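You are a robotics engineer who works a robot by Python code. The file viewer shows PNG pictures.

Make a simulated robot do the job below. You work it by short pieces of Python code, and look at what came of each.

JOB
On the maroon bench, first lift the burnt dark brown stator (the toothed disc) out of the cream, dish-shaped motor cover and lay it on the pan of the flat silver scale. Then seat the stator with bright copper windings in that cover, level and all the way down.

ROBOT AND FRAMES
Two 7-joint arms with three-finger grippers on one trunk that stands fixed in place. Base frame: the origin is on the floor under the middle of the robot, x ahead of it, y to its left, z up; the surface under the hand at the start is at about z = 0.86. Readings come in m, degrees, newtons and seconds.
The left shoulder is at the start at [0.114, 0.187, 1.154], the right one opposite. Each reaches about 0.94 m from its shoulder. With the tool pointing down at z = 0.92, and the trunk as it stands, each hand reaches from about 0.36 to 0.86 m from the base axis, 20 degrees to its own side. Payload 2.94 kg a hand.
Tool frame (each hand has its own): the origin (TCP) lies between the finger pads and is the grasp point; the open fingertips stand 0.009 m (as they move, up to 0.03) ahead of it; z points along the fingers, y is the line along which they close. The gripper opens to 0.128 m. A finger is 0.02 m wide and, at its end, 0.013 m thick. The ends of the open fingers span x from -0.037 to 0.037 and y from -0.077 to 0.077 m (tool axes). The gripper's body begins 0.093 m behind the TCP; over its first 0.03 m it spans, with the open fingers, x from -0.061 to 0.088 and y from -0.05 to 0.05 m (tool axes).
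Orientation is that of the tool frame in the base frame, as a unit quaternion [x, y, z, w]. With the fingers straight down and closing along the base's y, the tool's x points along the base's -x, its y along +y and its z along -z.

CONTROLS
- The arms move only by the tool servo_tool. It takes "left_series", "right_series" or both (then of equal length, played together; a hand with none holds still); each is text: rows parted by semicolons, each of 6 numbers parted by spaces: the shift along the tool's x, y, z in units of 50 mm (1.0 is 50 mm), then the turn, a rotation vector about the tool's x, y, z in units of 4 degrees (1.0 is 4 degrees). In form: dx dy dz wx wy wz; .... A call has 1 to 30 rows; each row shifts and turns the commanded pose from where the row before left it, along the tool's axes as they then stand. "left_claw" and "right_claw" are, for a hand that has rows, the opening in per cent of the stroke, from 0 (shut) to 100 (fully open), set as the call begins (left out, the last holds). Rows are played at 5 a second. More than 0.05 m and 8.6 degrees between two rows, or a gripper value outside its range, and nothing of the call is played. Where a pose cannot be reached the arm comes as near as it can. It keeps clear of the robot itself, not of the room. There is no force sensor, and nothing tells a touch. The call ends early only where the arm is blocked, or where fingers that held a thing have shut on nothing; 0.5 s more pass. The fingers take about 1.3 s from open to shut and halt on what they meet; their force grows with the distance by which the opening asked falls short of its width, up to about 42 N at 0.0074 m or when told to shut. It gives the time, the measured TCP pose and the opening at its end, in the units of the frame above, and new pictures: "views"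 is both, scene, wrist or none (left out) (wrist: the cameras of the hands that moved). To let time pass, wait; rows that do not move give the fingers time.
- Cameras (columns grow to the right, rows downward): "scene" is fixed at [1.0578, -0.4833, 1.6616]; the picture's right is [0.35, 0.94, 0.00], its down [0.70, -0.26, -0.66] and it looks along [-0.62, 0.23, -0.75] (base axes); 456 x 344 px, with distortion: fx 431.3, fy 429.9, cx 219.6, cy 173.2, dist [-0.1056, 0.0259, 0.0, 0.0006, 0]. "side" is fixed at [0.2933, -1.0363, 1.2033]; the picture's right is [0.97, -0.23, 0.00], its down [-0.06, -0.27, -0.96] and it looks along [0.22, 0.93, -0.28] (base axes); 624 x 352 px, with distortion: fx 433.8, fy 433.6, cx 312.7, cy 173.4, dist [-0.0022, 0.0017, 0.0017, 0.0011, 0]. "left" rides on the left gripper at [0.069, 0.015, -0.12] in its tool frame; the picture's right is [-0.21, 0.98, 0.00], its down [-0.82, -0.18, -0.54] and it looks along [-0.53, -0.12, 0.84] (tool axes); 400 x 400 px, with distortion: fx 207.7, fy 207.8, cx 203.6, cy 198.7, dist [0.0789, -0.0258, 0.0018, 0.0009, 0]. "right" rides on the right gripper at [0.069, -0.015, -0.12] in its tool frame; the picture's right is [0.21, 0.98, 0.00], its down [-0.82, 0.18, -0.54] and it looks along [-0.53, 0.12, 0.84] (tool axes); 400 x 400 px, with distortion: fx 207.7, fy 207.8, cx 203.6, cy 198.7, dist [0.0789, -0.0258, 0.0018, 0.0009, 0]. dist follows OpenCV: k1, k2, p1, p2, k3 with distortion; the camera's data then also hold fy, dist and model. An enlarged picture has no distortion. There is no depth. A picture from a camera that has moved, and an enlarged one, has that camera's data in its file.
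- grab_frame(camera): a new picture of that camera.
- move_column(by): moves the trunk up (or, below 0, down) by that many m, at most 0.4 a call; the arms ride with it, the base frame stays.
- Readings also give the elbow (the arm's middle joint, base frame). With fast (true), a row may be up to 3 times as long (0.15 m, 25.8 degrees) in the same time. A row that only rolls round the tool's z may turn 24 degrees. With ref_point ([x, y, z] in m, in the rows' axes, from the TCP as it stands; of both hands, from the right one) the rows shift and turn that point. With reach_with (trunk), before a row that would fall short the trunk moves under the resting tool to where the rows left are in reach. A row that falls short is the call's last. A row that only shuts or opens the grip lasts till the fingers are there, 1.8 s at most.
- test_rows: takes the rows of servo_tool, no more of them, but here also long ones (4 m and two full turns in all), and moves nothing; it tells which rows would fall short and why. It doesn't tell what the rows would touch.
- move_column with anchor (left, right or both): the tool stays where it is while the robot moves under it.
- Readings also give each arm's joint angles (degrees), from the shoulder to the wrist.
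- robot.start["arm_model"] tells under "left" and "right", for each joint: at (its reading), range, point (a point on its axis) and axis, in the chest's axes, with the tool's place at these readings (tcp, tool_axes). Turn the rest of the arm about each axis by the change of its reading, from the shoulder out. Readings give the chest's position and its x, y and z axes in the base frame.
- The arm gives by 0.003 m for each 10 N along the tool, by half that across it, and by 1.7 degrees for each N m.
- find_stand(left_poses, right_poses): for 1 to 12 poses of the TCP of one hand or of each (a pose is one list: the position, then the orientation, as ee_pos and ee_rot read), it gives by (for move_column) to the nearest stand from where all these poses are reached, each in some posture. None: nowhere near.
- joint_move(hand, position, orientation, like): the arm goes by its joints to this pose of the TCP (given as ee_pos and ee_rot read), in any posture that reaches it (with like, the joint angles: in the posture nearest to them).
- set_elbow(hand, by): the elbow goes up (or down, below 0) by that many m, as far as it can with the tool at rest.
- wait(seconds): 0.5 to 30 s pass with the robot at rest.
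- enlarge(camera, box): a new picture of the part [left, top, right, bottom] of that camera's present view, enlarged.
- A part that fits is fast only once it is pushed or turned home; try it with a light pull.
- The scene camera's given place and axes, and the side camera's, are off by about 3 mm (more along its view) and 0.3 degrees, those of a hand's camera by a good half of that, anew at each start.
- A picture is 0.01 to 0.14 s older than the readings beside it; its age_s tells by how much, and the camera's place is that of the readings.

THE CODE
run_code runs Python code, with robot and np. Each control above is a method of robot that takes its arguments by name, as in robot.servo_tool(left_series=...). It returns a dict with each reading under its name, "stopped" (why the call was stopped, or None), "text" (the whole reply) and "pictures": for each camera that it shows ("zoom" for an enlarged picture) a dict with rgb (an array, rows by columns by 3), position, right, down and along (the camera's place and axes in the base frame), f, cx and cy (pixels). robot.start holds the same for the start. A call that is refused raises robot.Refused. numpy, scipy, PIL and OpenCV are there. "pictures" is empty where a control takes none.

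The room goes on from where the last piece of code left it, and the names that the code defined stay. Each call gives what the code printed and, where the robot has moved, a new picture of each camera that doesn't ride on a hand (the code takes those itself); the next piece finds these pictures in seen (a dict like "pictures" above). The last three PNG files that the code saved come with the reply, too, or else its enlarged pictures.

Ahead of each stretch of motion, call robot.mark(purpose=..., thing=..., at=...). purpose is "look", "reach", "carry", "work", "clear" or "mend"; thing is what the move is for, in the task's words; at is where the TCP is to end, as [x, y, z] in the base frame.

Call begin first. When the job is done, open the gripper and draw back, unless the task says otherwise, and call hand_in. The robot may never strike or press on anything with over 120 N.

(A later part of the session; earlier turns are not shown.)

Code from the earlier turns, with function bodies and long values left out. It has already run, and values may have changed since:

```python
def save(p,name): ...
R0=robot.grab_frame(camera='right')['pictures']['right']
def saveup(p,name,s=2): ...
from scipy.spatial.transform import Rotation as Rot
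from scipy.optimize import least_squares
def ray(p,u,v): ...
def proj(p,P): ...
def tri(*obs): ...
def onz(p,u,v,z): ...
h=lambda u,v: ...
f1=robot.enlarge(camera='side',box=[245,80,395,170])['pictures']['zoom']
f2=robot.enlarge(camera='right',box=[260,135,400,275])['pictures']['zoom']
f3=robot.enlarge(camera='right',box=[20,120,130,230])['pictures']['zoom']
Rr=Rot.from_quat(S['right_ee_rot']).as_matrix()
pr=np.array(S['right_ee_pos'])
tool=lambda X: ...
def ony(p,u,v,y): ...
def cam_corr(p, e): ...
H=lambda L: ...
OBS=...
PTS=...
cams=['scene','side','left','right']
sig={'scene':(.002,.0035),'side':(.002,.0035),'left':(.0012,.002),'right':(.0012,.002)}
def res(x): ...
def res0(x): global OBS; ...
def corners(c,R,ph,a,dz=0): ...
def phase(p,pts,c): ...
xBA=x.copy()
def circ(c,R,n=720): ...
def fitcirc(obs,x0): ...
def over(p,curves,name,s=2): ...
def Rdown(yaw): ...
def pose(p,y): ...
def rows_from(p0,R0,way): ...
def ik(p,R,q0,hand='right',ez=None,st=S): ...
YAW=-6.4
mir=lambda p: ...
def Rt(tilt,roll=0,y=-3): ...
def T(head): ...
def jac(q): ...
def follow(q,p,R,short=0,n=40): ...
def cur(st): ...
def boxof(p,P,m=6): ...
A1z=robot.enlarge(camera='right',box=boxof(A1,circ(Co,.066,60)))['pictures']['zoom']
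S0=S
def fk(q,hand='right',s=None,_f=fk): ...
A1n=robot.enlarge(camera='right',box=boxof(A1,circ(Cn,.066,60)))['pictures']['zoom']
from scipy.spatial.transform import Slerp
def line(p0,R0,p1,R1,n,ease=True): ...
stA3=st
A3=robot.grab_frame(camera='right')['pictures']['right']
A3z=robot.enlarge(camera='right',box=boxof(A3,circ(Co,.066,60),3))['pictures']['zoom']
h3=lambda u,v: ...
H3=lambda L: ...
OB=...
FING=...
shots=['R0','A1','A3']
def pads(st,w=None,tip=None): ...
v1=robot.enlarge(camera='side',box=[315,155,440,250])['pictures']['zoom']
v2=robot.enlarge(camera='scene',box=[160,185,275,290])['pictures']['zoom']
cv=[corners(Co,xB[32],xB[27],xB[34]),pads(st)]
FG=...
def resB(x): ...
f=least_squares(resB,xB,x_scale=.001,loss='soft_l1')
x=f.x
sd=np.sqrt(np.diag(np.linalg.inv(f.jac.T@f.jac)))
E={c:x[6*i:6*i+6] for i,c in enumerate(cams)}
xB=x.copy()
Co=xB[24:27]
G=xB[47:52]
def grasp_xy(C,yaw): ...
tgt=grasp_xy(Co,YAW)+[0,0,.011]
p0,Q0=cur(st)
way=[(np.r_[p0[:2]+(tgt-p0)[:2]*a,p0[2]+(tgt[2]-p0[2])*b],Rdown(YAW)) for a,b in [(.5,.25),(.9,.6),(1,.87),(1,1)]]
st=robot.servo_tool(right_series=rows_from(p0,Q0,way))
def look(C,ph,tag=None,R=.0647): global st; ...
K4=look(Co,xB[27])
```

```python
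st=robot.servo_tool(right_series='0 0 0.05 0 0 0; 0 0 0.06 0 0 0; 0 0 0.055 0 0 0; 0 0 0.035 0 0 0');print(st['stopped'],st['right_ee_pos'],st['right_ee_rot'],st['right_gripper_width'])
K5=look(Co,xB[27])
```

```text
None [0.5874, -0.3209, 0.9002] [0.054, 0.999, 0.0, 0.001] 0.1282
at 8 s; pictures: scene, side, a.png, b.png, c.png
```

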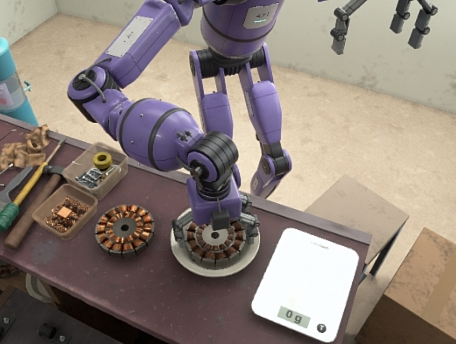

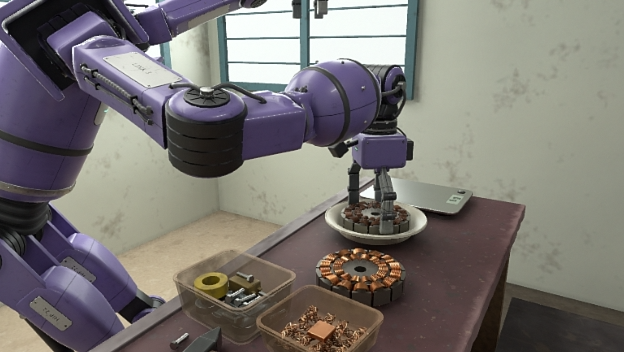

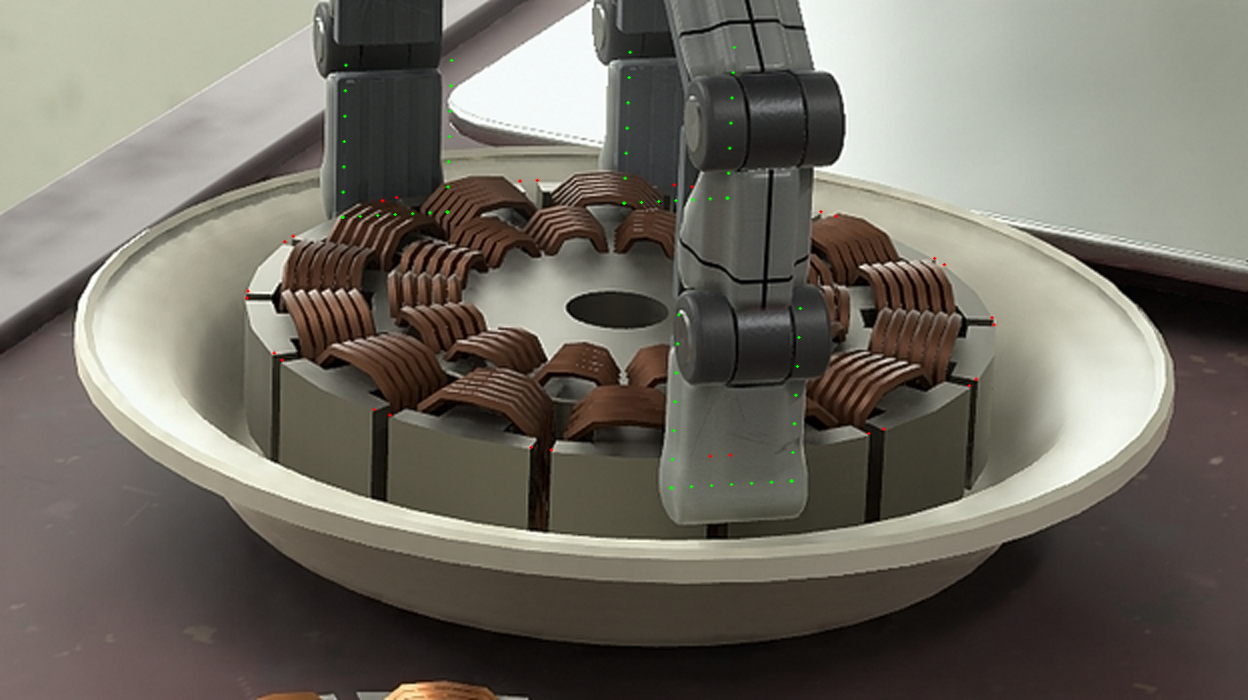

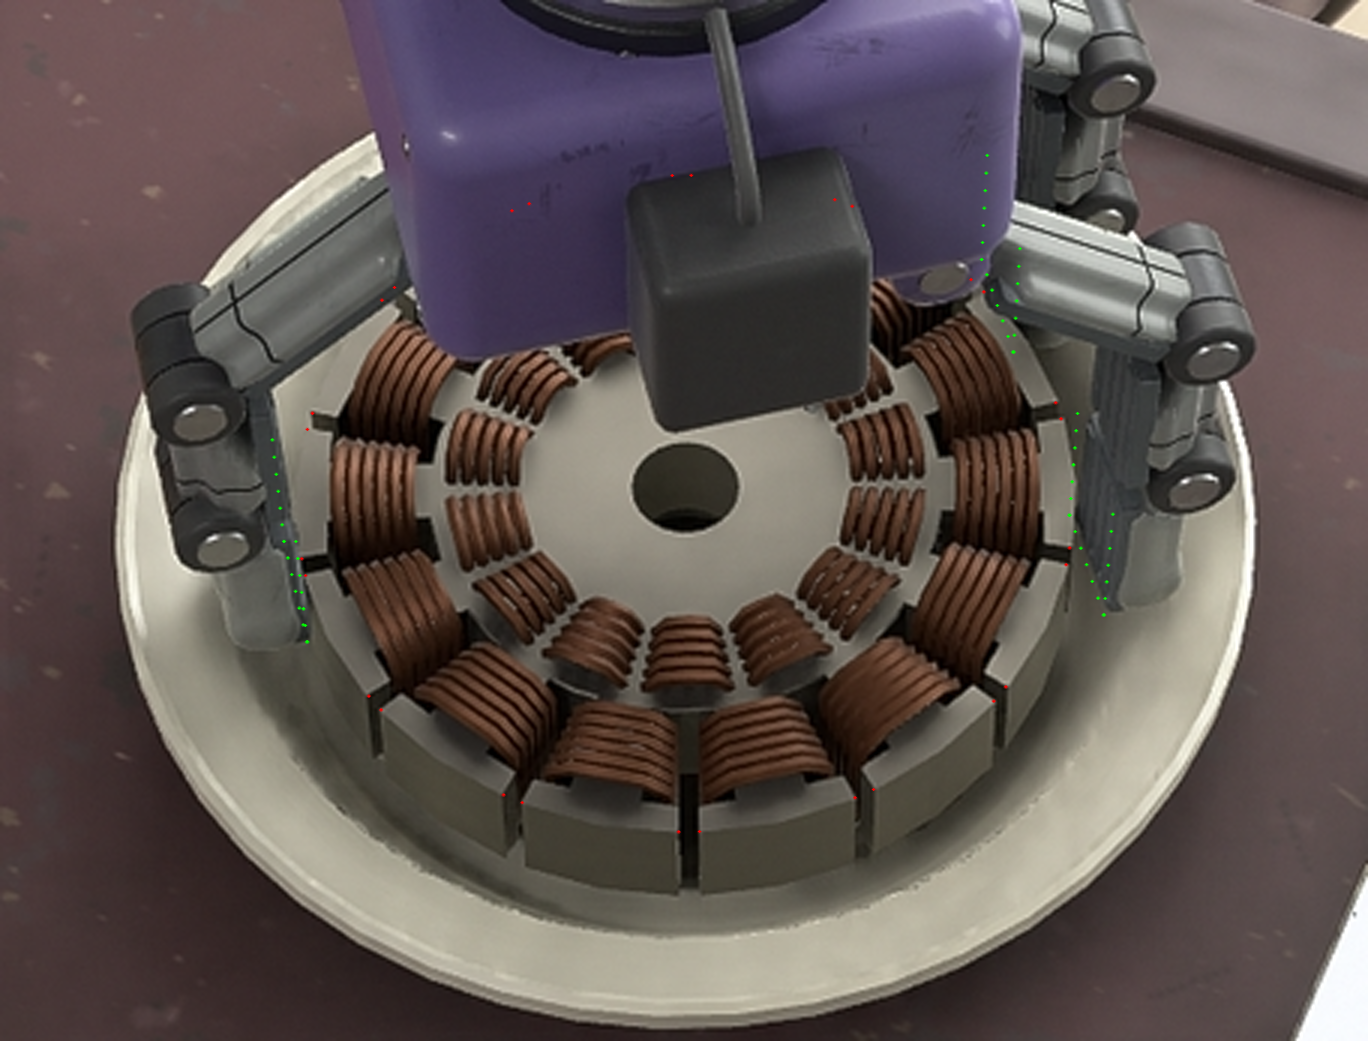

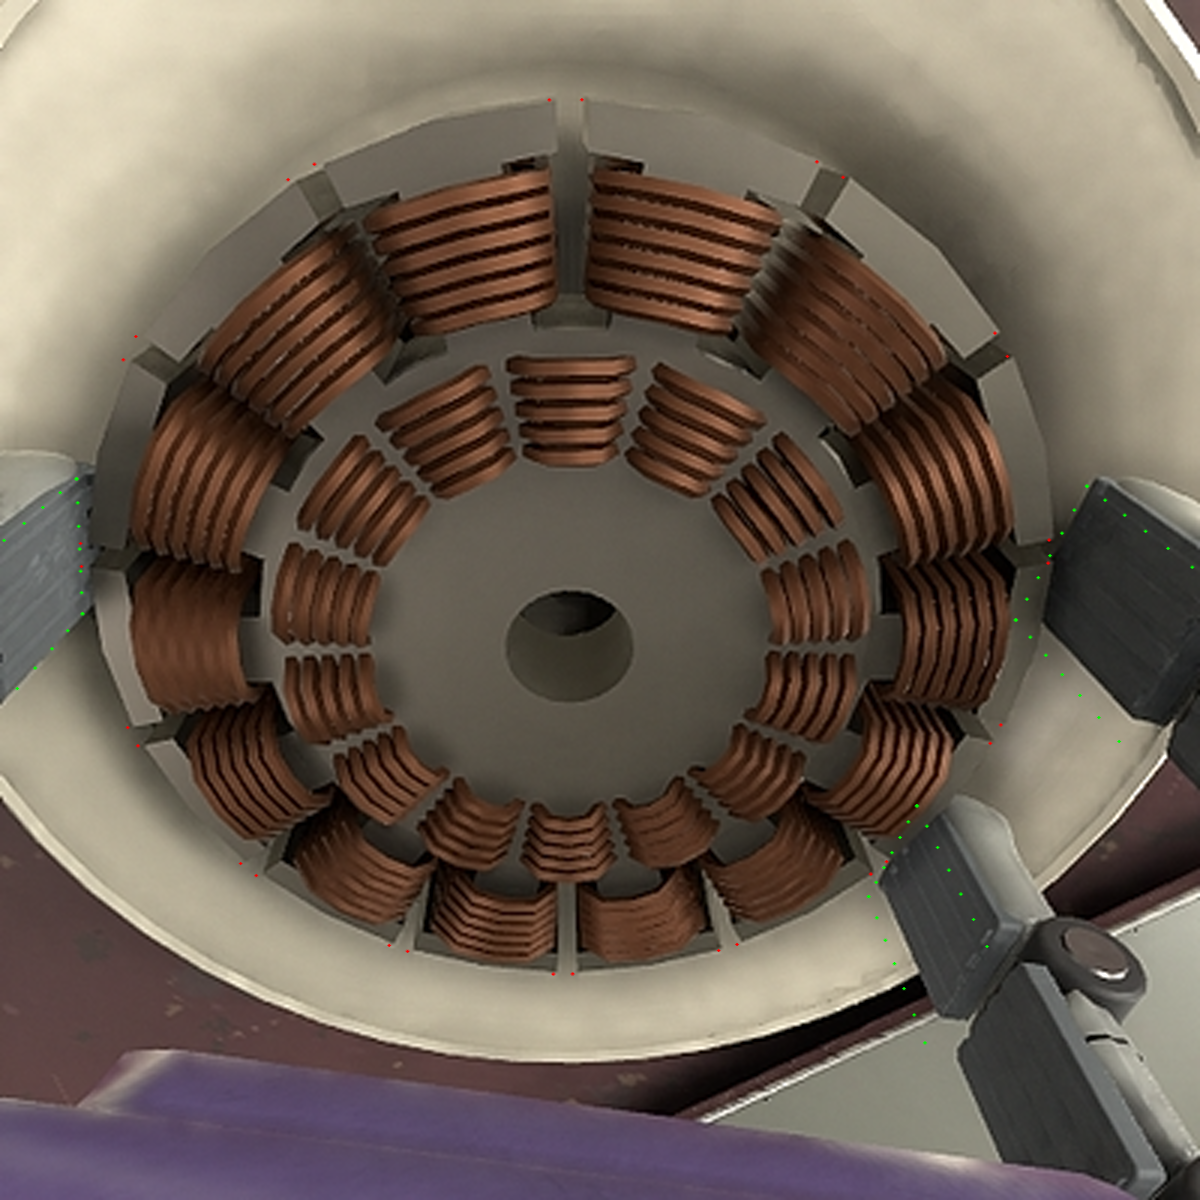

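```python
def camM(p):
    M=np.stack([p['right'],p['down'],p['along']],1);U,_,Vt=np.linalg.svd(M);return U@Vt
Mtc=Rr.T@camM(R0);ptc=Rr.T@(R0['position']-pr)
pA,QA=cur(stA3);print(ptc,QA.inv().apply(A3['position']-pA))
def tcp_from(p):
    M=camM(p)@Mtc.T;return p['position']-M@ptc,Rot.from_matrix(M)
for K in (K4,K5): p,Q=tcp_from(K['Wz']);print(p,Q.as_quat(),Q.inv().apply(Co-p))
def settled():
    global st
    robot.grab_frame(camera='right');W=robot.grab_frame(camera='right')['pictures']['right']
    p,Q=tcp_from(W);st=dict(st);st['right_ee_pos']=p;st['right_ee_rot']=Q.as_quat();return W
robot.mark(purpose='reach',thing='burnt dark brown stator',at=[0.5864,-0.3195,0.8966])
st=robot.servo_tool(right_series='0 0 0 0 0 0',right_claw=0);print(st['stopped'],st['right_ee_pos'],st['right_gripper_width'])
settled();print(cur(st)[0])
K6=look(Co,xB[27])
```

```text
[ 0.06856 -0.016   -0.12044] [ 0.06867 -0.01561 -0.12194]
[ 0.587   -0.31885  0.90851] [0.05419 0.99853 0.00076 0.00165] [0.00054 0.00048 0.01269]
[ 0.58645 -0.31868  0.89788] [ 0.05358  0.99856 -0.00012  0.00156] [-0.00006  0.00039  0.00206]
None [0.5863, -0.3195, 0.8984] 0.1271
[ 0.58709 -0.32021  0.89996]
at 9 s; pictures: scene, side, a.png, b.png, c.png
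```

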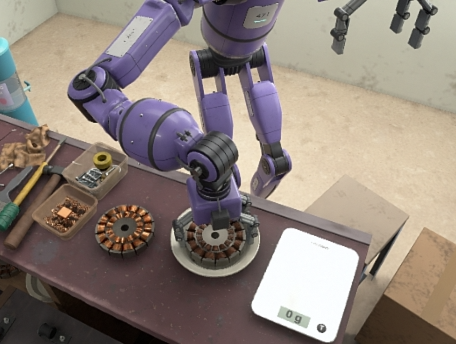

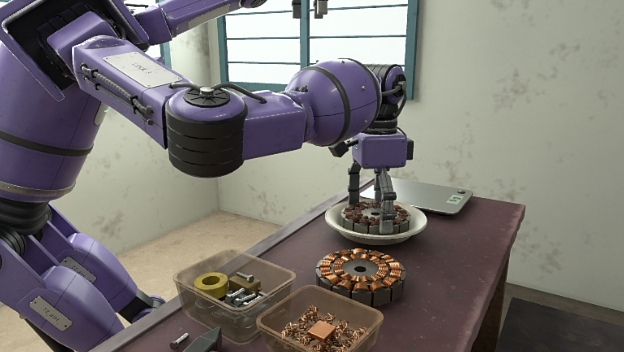

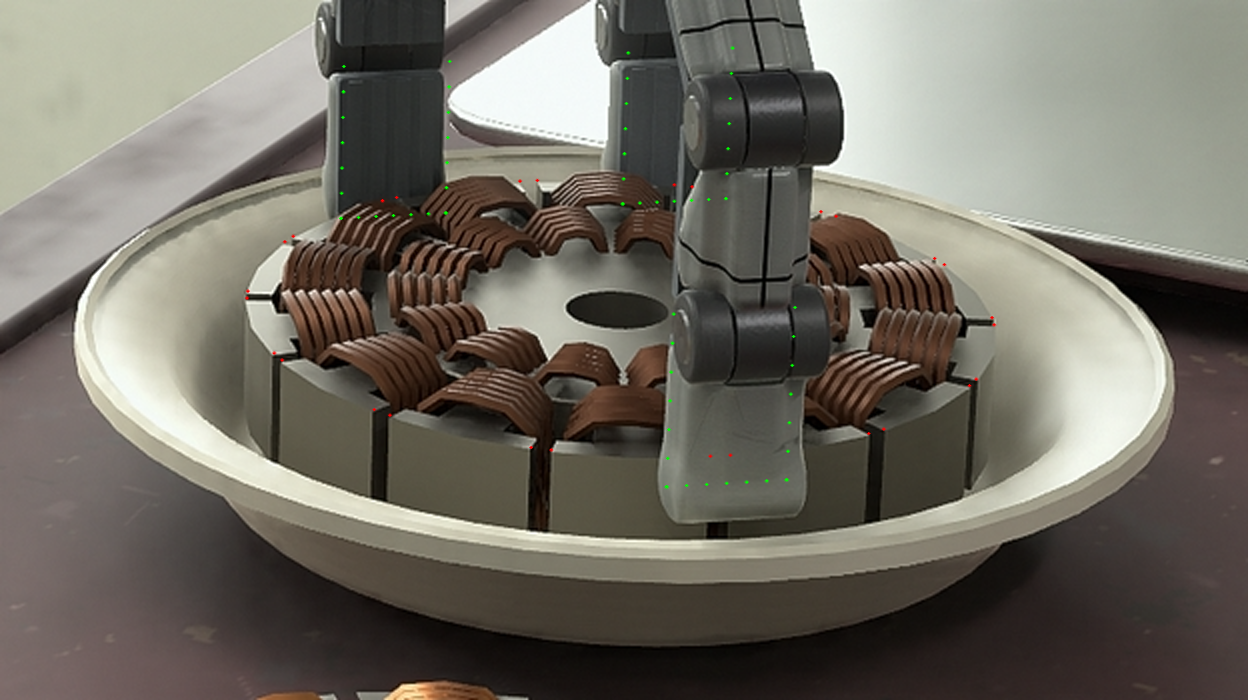

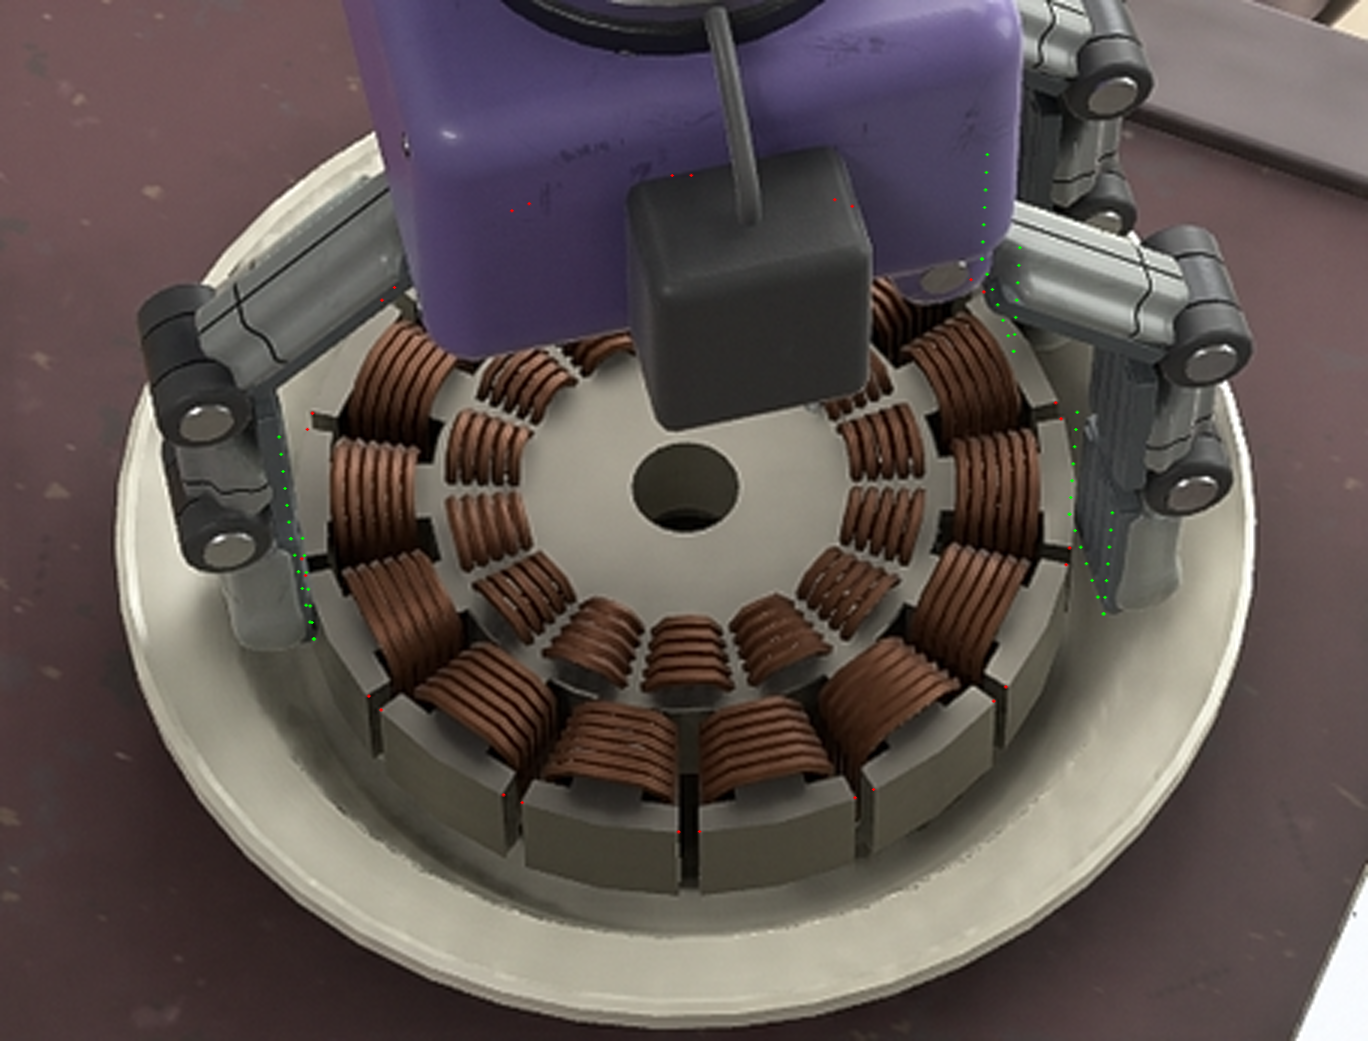

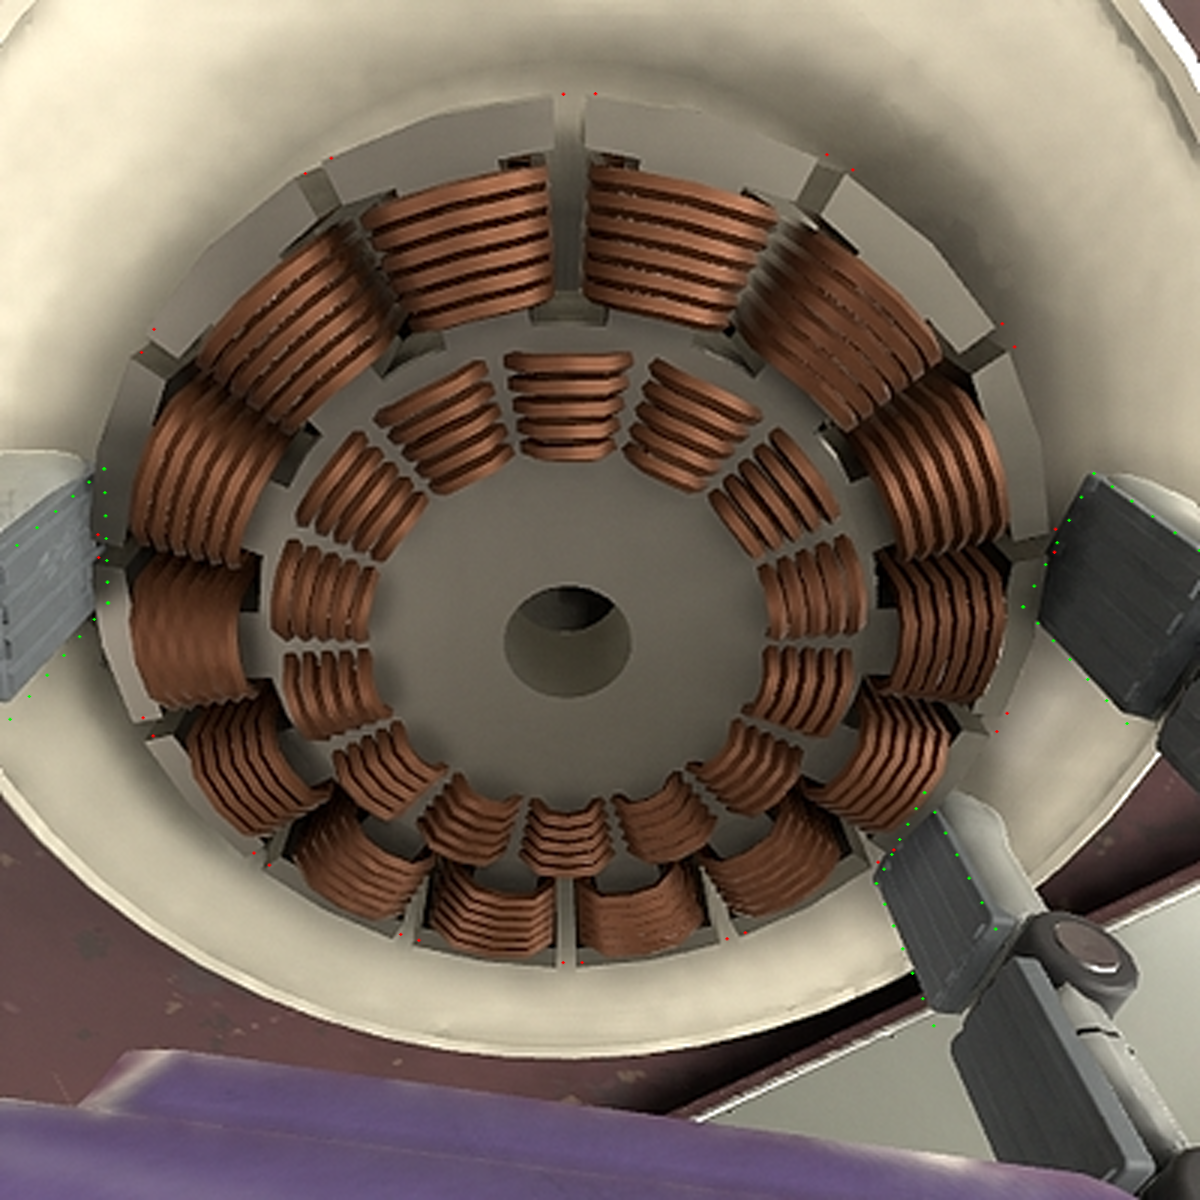

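```python
cmd=np.array([.5864,-.3195,.8972]);cmdR=Rdown(-6.2)   # commanded pose by dead reckoning
def go(way,**kw):
    global cmd,cmdR,st
    st=robot.servo_tool(right_series=rows_from(cmd,cmdR,way),**kw)
    cmd=np.array(way[-1][0],float);cmdR=way[-1][1]
    print('stopped',st['stopped'],'cmd',cmd,'read',st['right_ee_pos'],st['right_ee_rot'],st['right_gripper_width'],st['right_joint angles'],st['chest position'])
grip_old=cmd.copy()
robot.mark(purpose='carry',thing='burnt dark brown stator',at=[0.732,-0.166,0.905])
go(line(cmd,cmdR,cmd+[0,0,.014],cmdR,4))
K7=look(Co+[0,0,.012],xB[27])
```

```text
stopped None cmd [ 0.5864 -0.3195  0.9112] read [0.588, -0.3197, 0.911] [0.054, 0.999, 0.001, 0.0] 0.1271 [62.8, 67.8, -27.2, 96.3, 73.4, -99.4, 40.2] [0.0522, -0.0006, 1.2154]
at 10 s; pictures: scene, side, a.png, b.png, c.png
```

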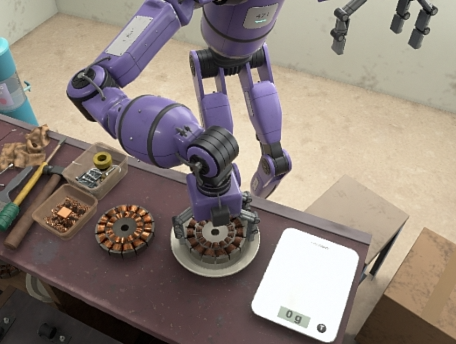

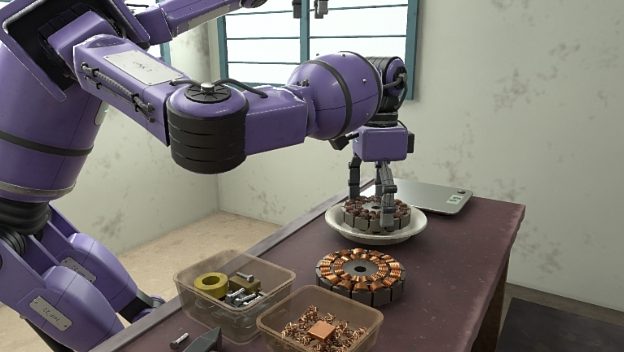

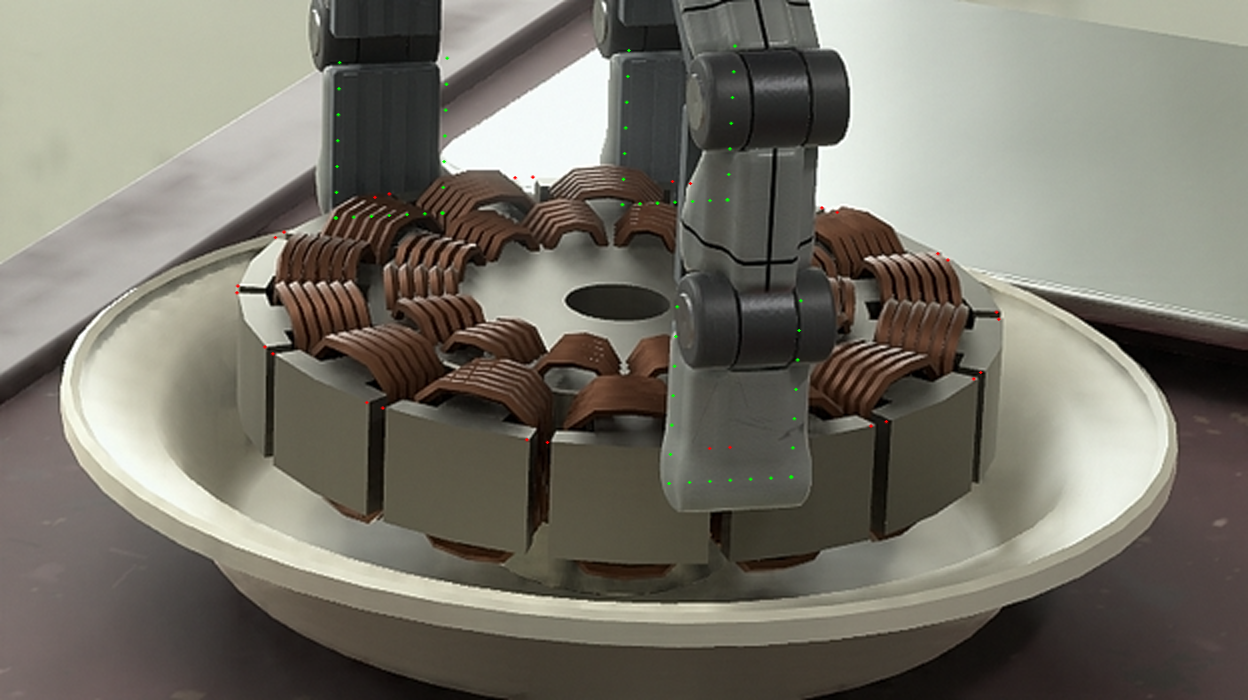

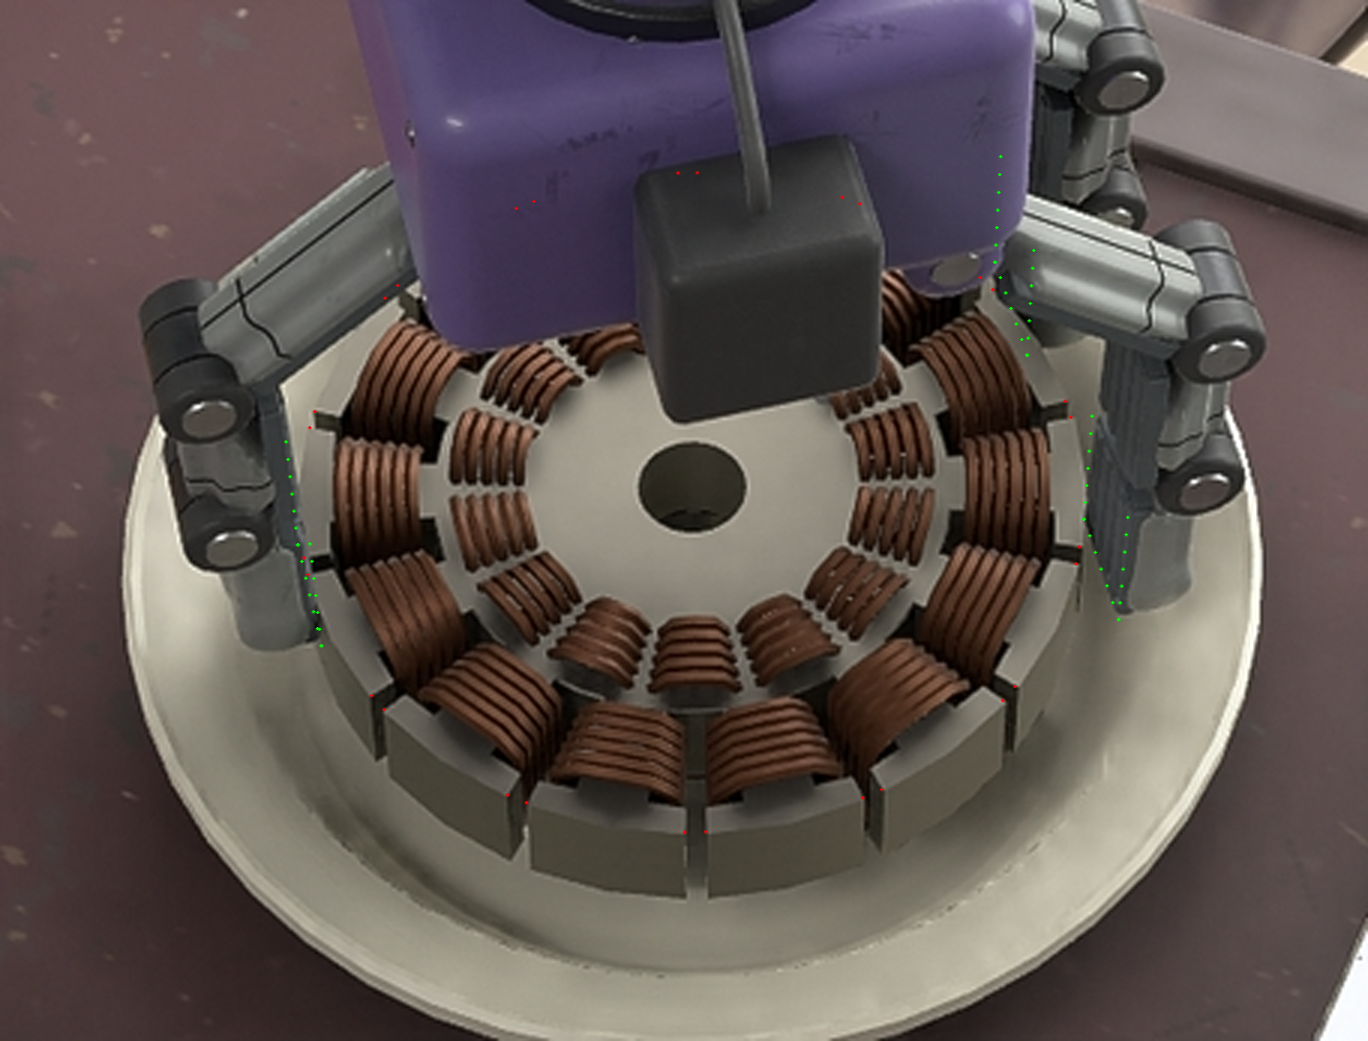

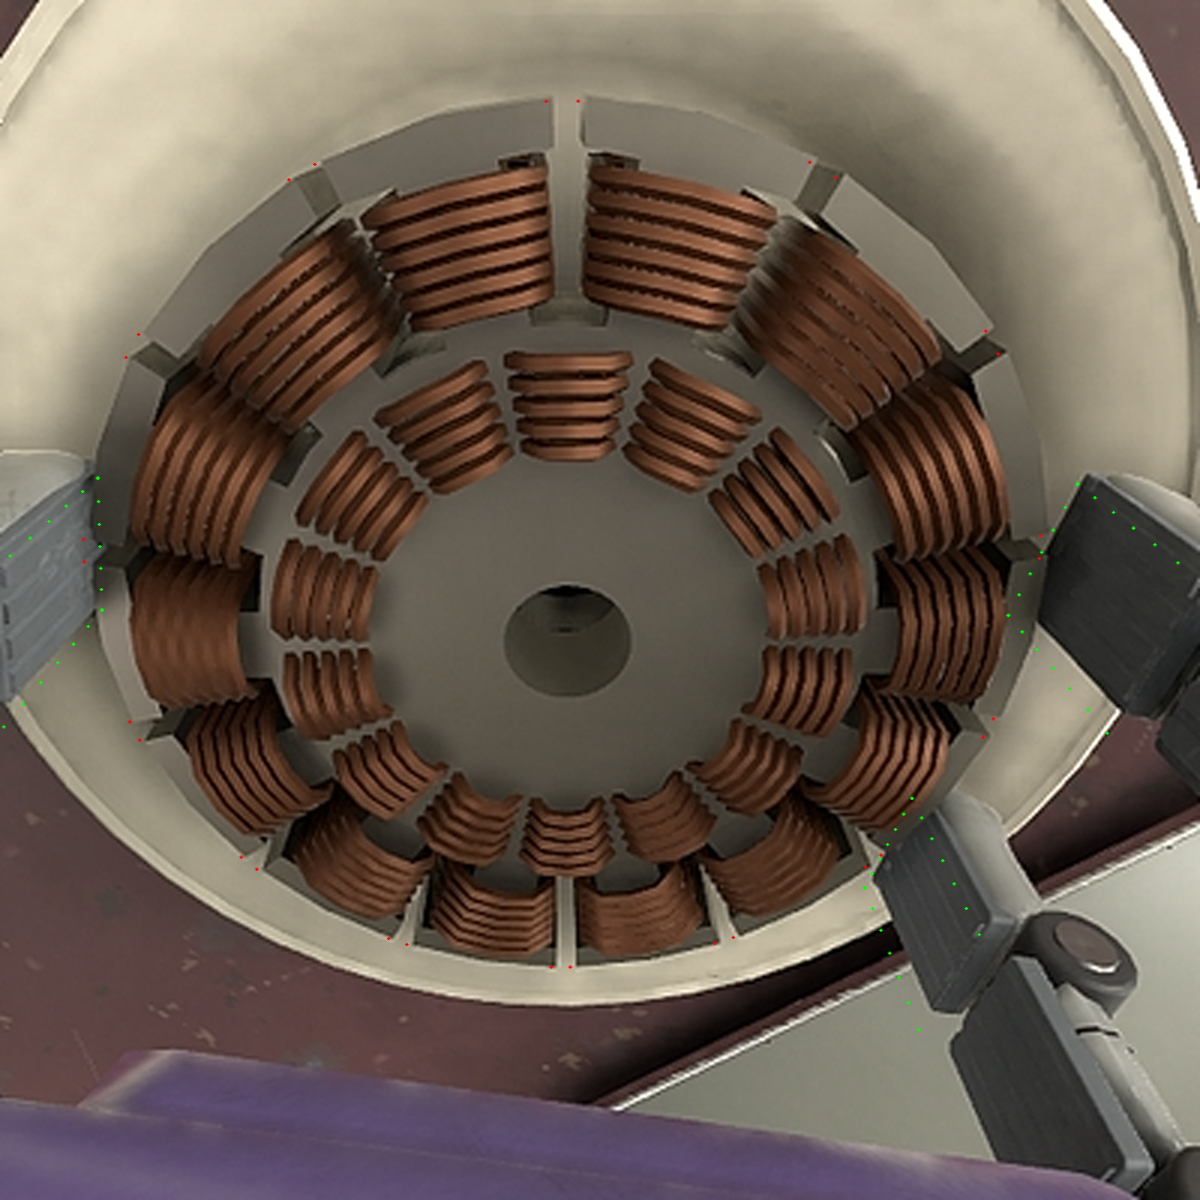

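```python
from scipy.interpolate import PchipInterpolator
def arc(pa,pb,ztop,n,Ra,Rb,t0=.14,t1=.80):
    pa=np.array(pa,float);pb=np.array(pb,float);out=[];sl=Slerp([0,1],Rot.concatenate([Ra,Rb]))
    zf=PchipInterpolator([0,.26,.62,.9,1],[pa[2],ztop,ztop,pb[2]+.18*(ztop-pb[2]),pb[2]])
    for t in np.arange(1,n+1)/n:
        s=np.clip((t-t0)/(t1-t0),0,1);s=3*s*s-2*s**3
        out.append((np.r_[pa[:2]+(pb-pa)[:2]*s,zf(t)],sl(min(s,1))))
    return out
tS=np.array([.7325,-.167,.9065])
way=arc(cmd,tS,.95,20,cmdR,cmdR)
print(np.array([w[0] for w in way]))
r=robot.test_rows(right_series=rows_from(cmd,cmdR,way))['text'];print(r)
if r.startswith('every'):
    robot.mark(purpose='carry',thing='burnt dark brown stator',at=[0.7325,-0.167,0.904])
    go(way)
    K8=look(Co+cmd-grip_old,xB[27])
```

```text
[[ 0.5864  -0.3195   0.92186]
 [ 0.5864  -0.3195   0.93203]
 [ 0.5865  -0.3194   0.94073]
 [ 0.5898  -0.31595  0.94701]
 [ 0.59722 -0.3082   0.94991]
 [ 0.608   -0.29696  0.95   ]
 [ 0.62136 -0.28301  0.95   ]
 [ 0.63656 -0.26715  0.95   ]
 [ 0.65282 -0.25017  0.95   ]
 [ 0.66938 -0.23288  0.95   ]
 [ 0.68549 -0.21607  0.95   ]
 [ 0.70038 -0.20052  0.95   ]
 [ 0.71329 -0.18705  0.94913]
 [ 0.72345 -0.17644  0.94445]
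 [ 0.73011 -0.16949  0.93709]
 [ 0.7325  -0.167    0.92859]
 [ 0.7325  -0.167    0.92049]
 [ 0.7325  -0.167    0.91433]
 [ 0.7325  -0.167    0.91006]
 [ 0.7325  -0.167    0.9065 ]]
every row is in reach
stopped None cmd [ 0.7325 -0.167   0.9065] read [0.7339, -0.1678, 0.9068] [0.054, 0.999, 0.001, 0.0] 0.1271 [90.0, 41.7, -42.9, 59.5, 64.3, -97.5, 36.3] [0.0524, -0.0004, 1.2157]
at 15 s; pictures: scene, side, a.png, b.png, c.png
```

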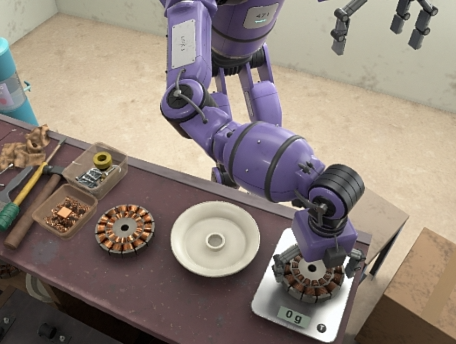

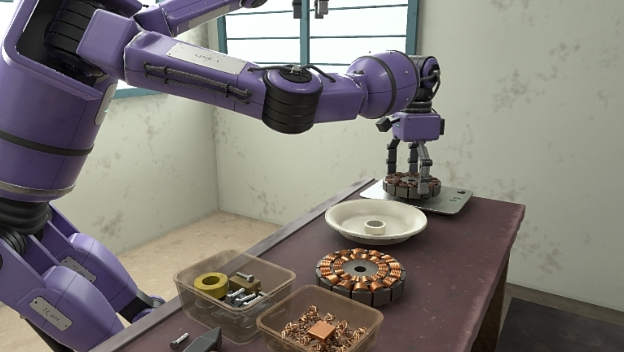

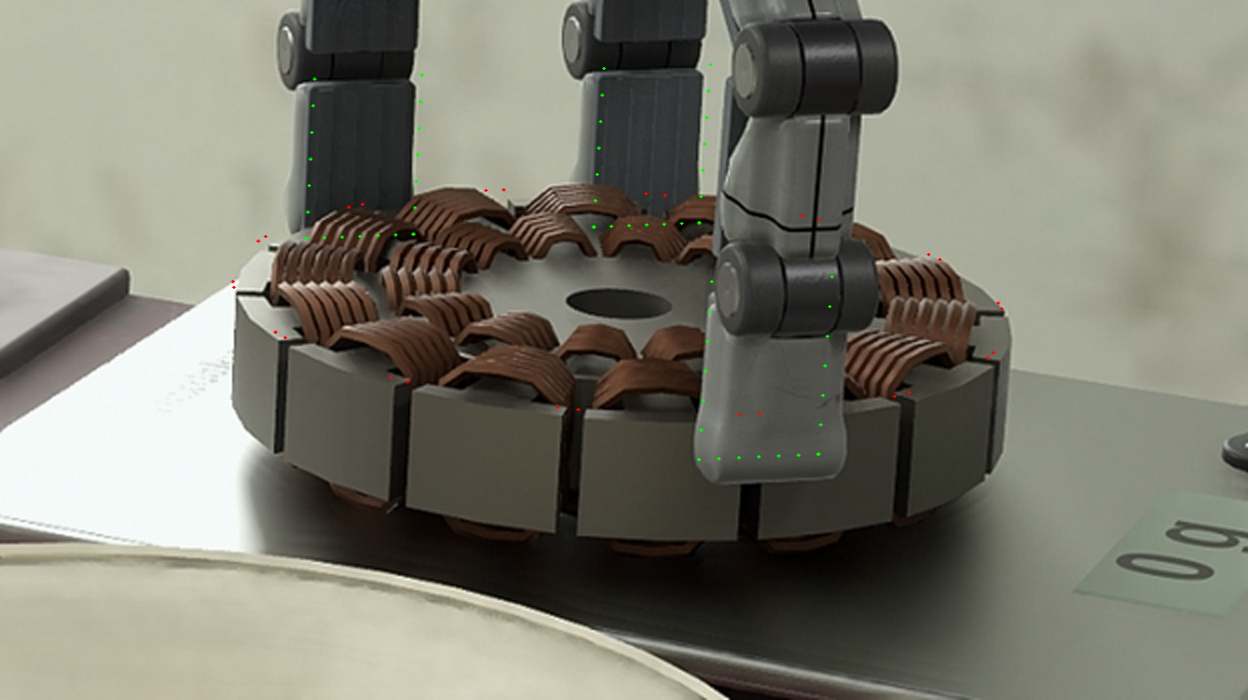

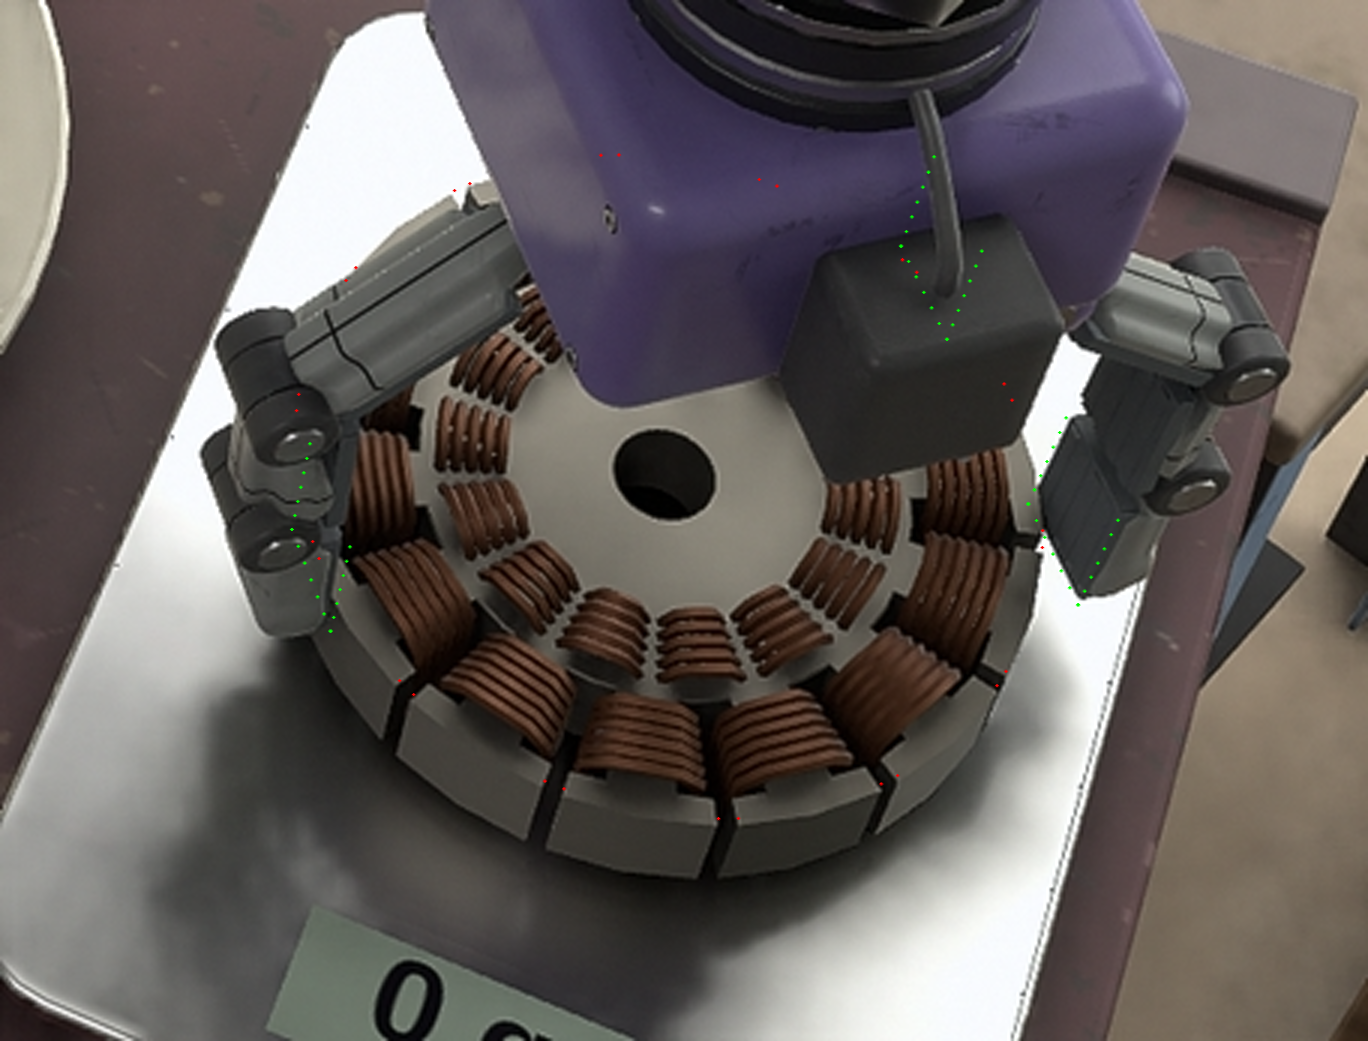

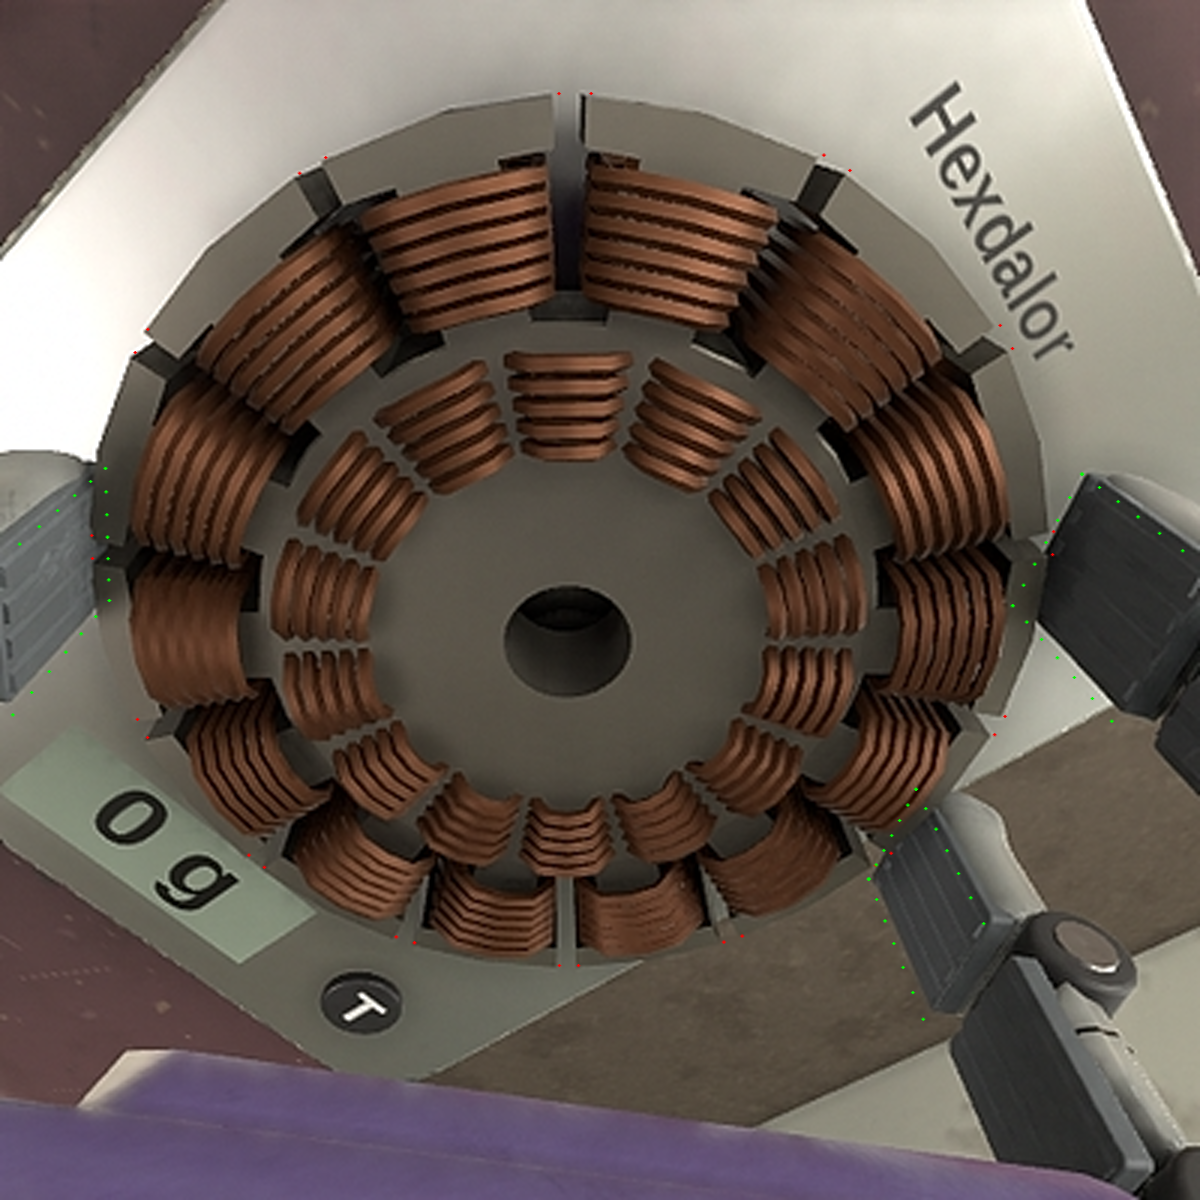

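```python
go(line(cmd,cmdR,cmd-[0,0,.002],cmdR,2))
K9=look(Co+cmd-grip_old,xB[27])
cov_scene=robot.enlarge(camera='scene',box=[160,185,275,290])['pictures']['zoom']
cov_side=robot.enlarge(camera='side',box=[318,192,432,250])['pictures']['zoom']
saveup(cov_scene,'d.png');saveup(cov_side,'e.png');saveup(K9['Wz'],'f.png')
```

```text
stopped None cmd [ 0.7325 -0.167   0.9045] read [0.7328, -0.167, 0.9065] [0.054, 0.999, 0.001, 0.0] 0.1271 [89.9, 41.6, -42.9, 59.5, 64.3, -97.4, 36.3] [0.0522, -0.0004, 1.2158]
at 16 s; pictures: scene, side, d.png, e.png, f.png
```

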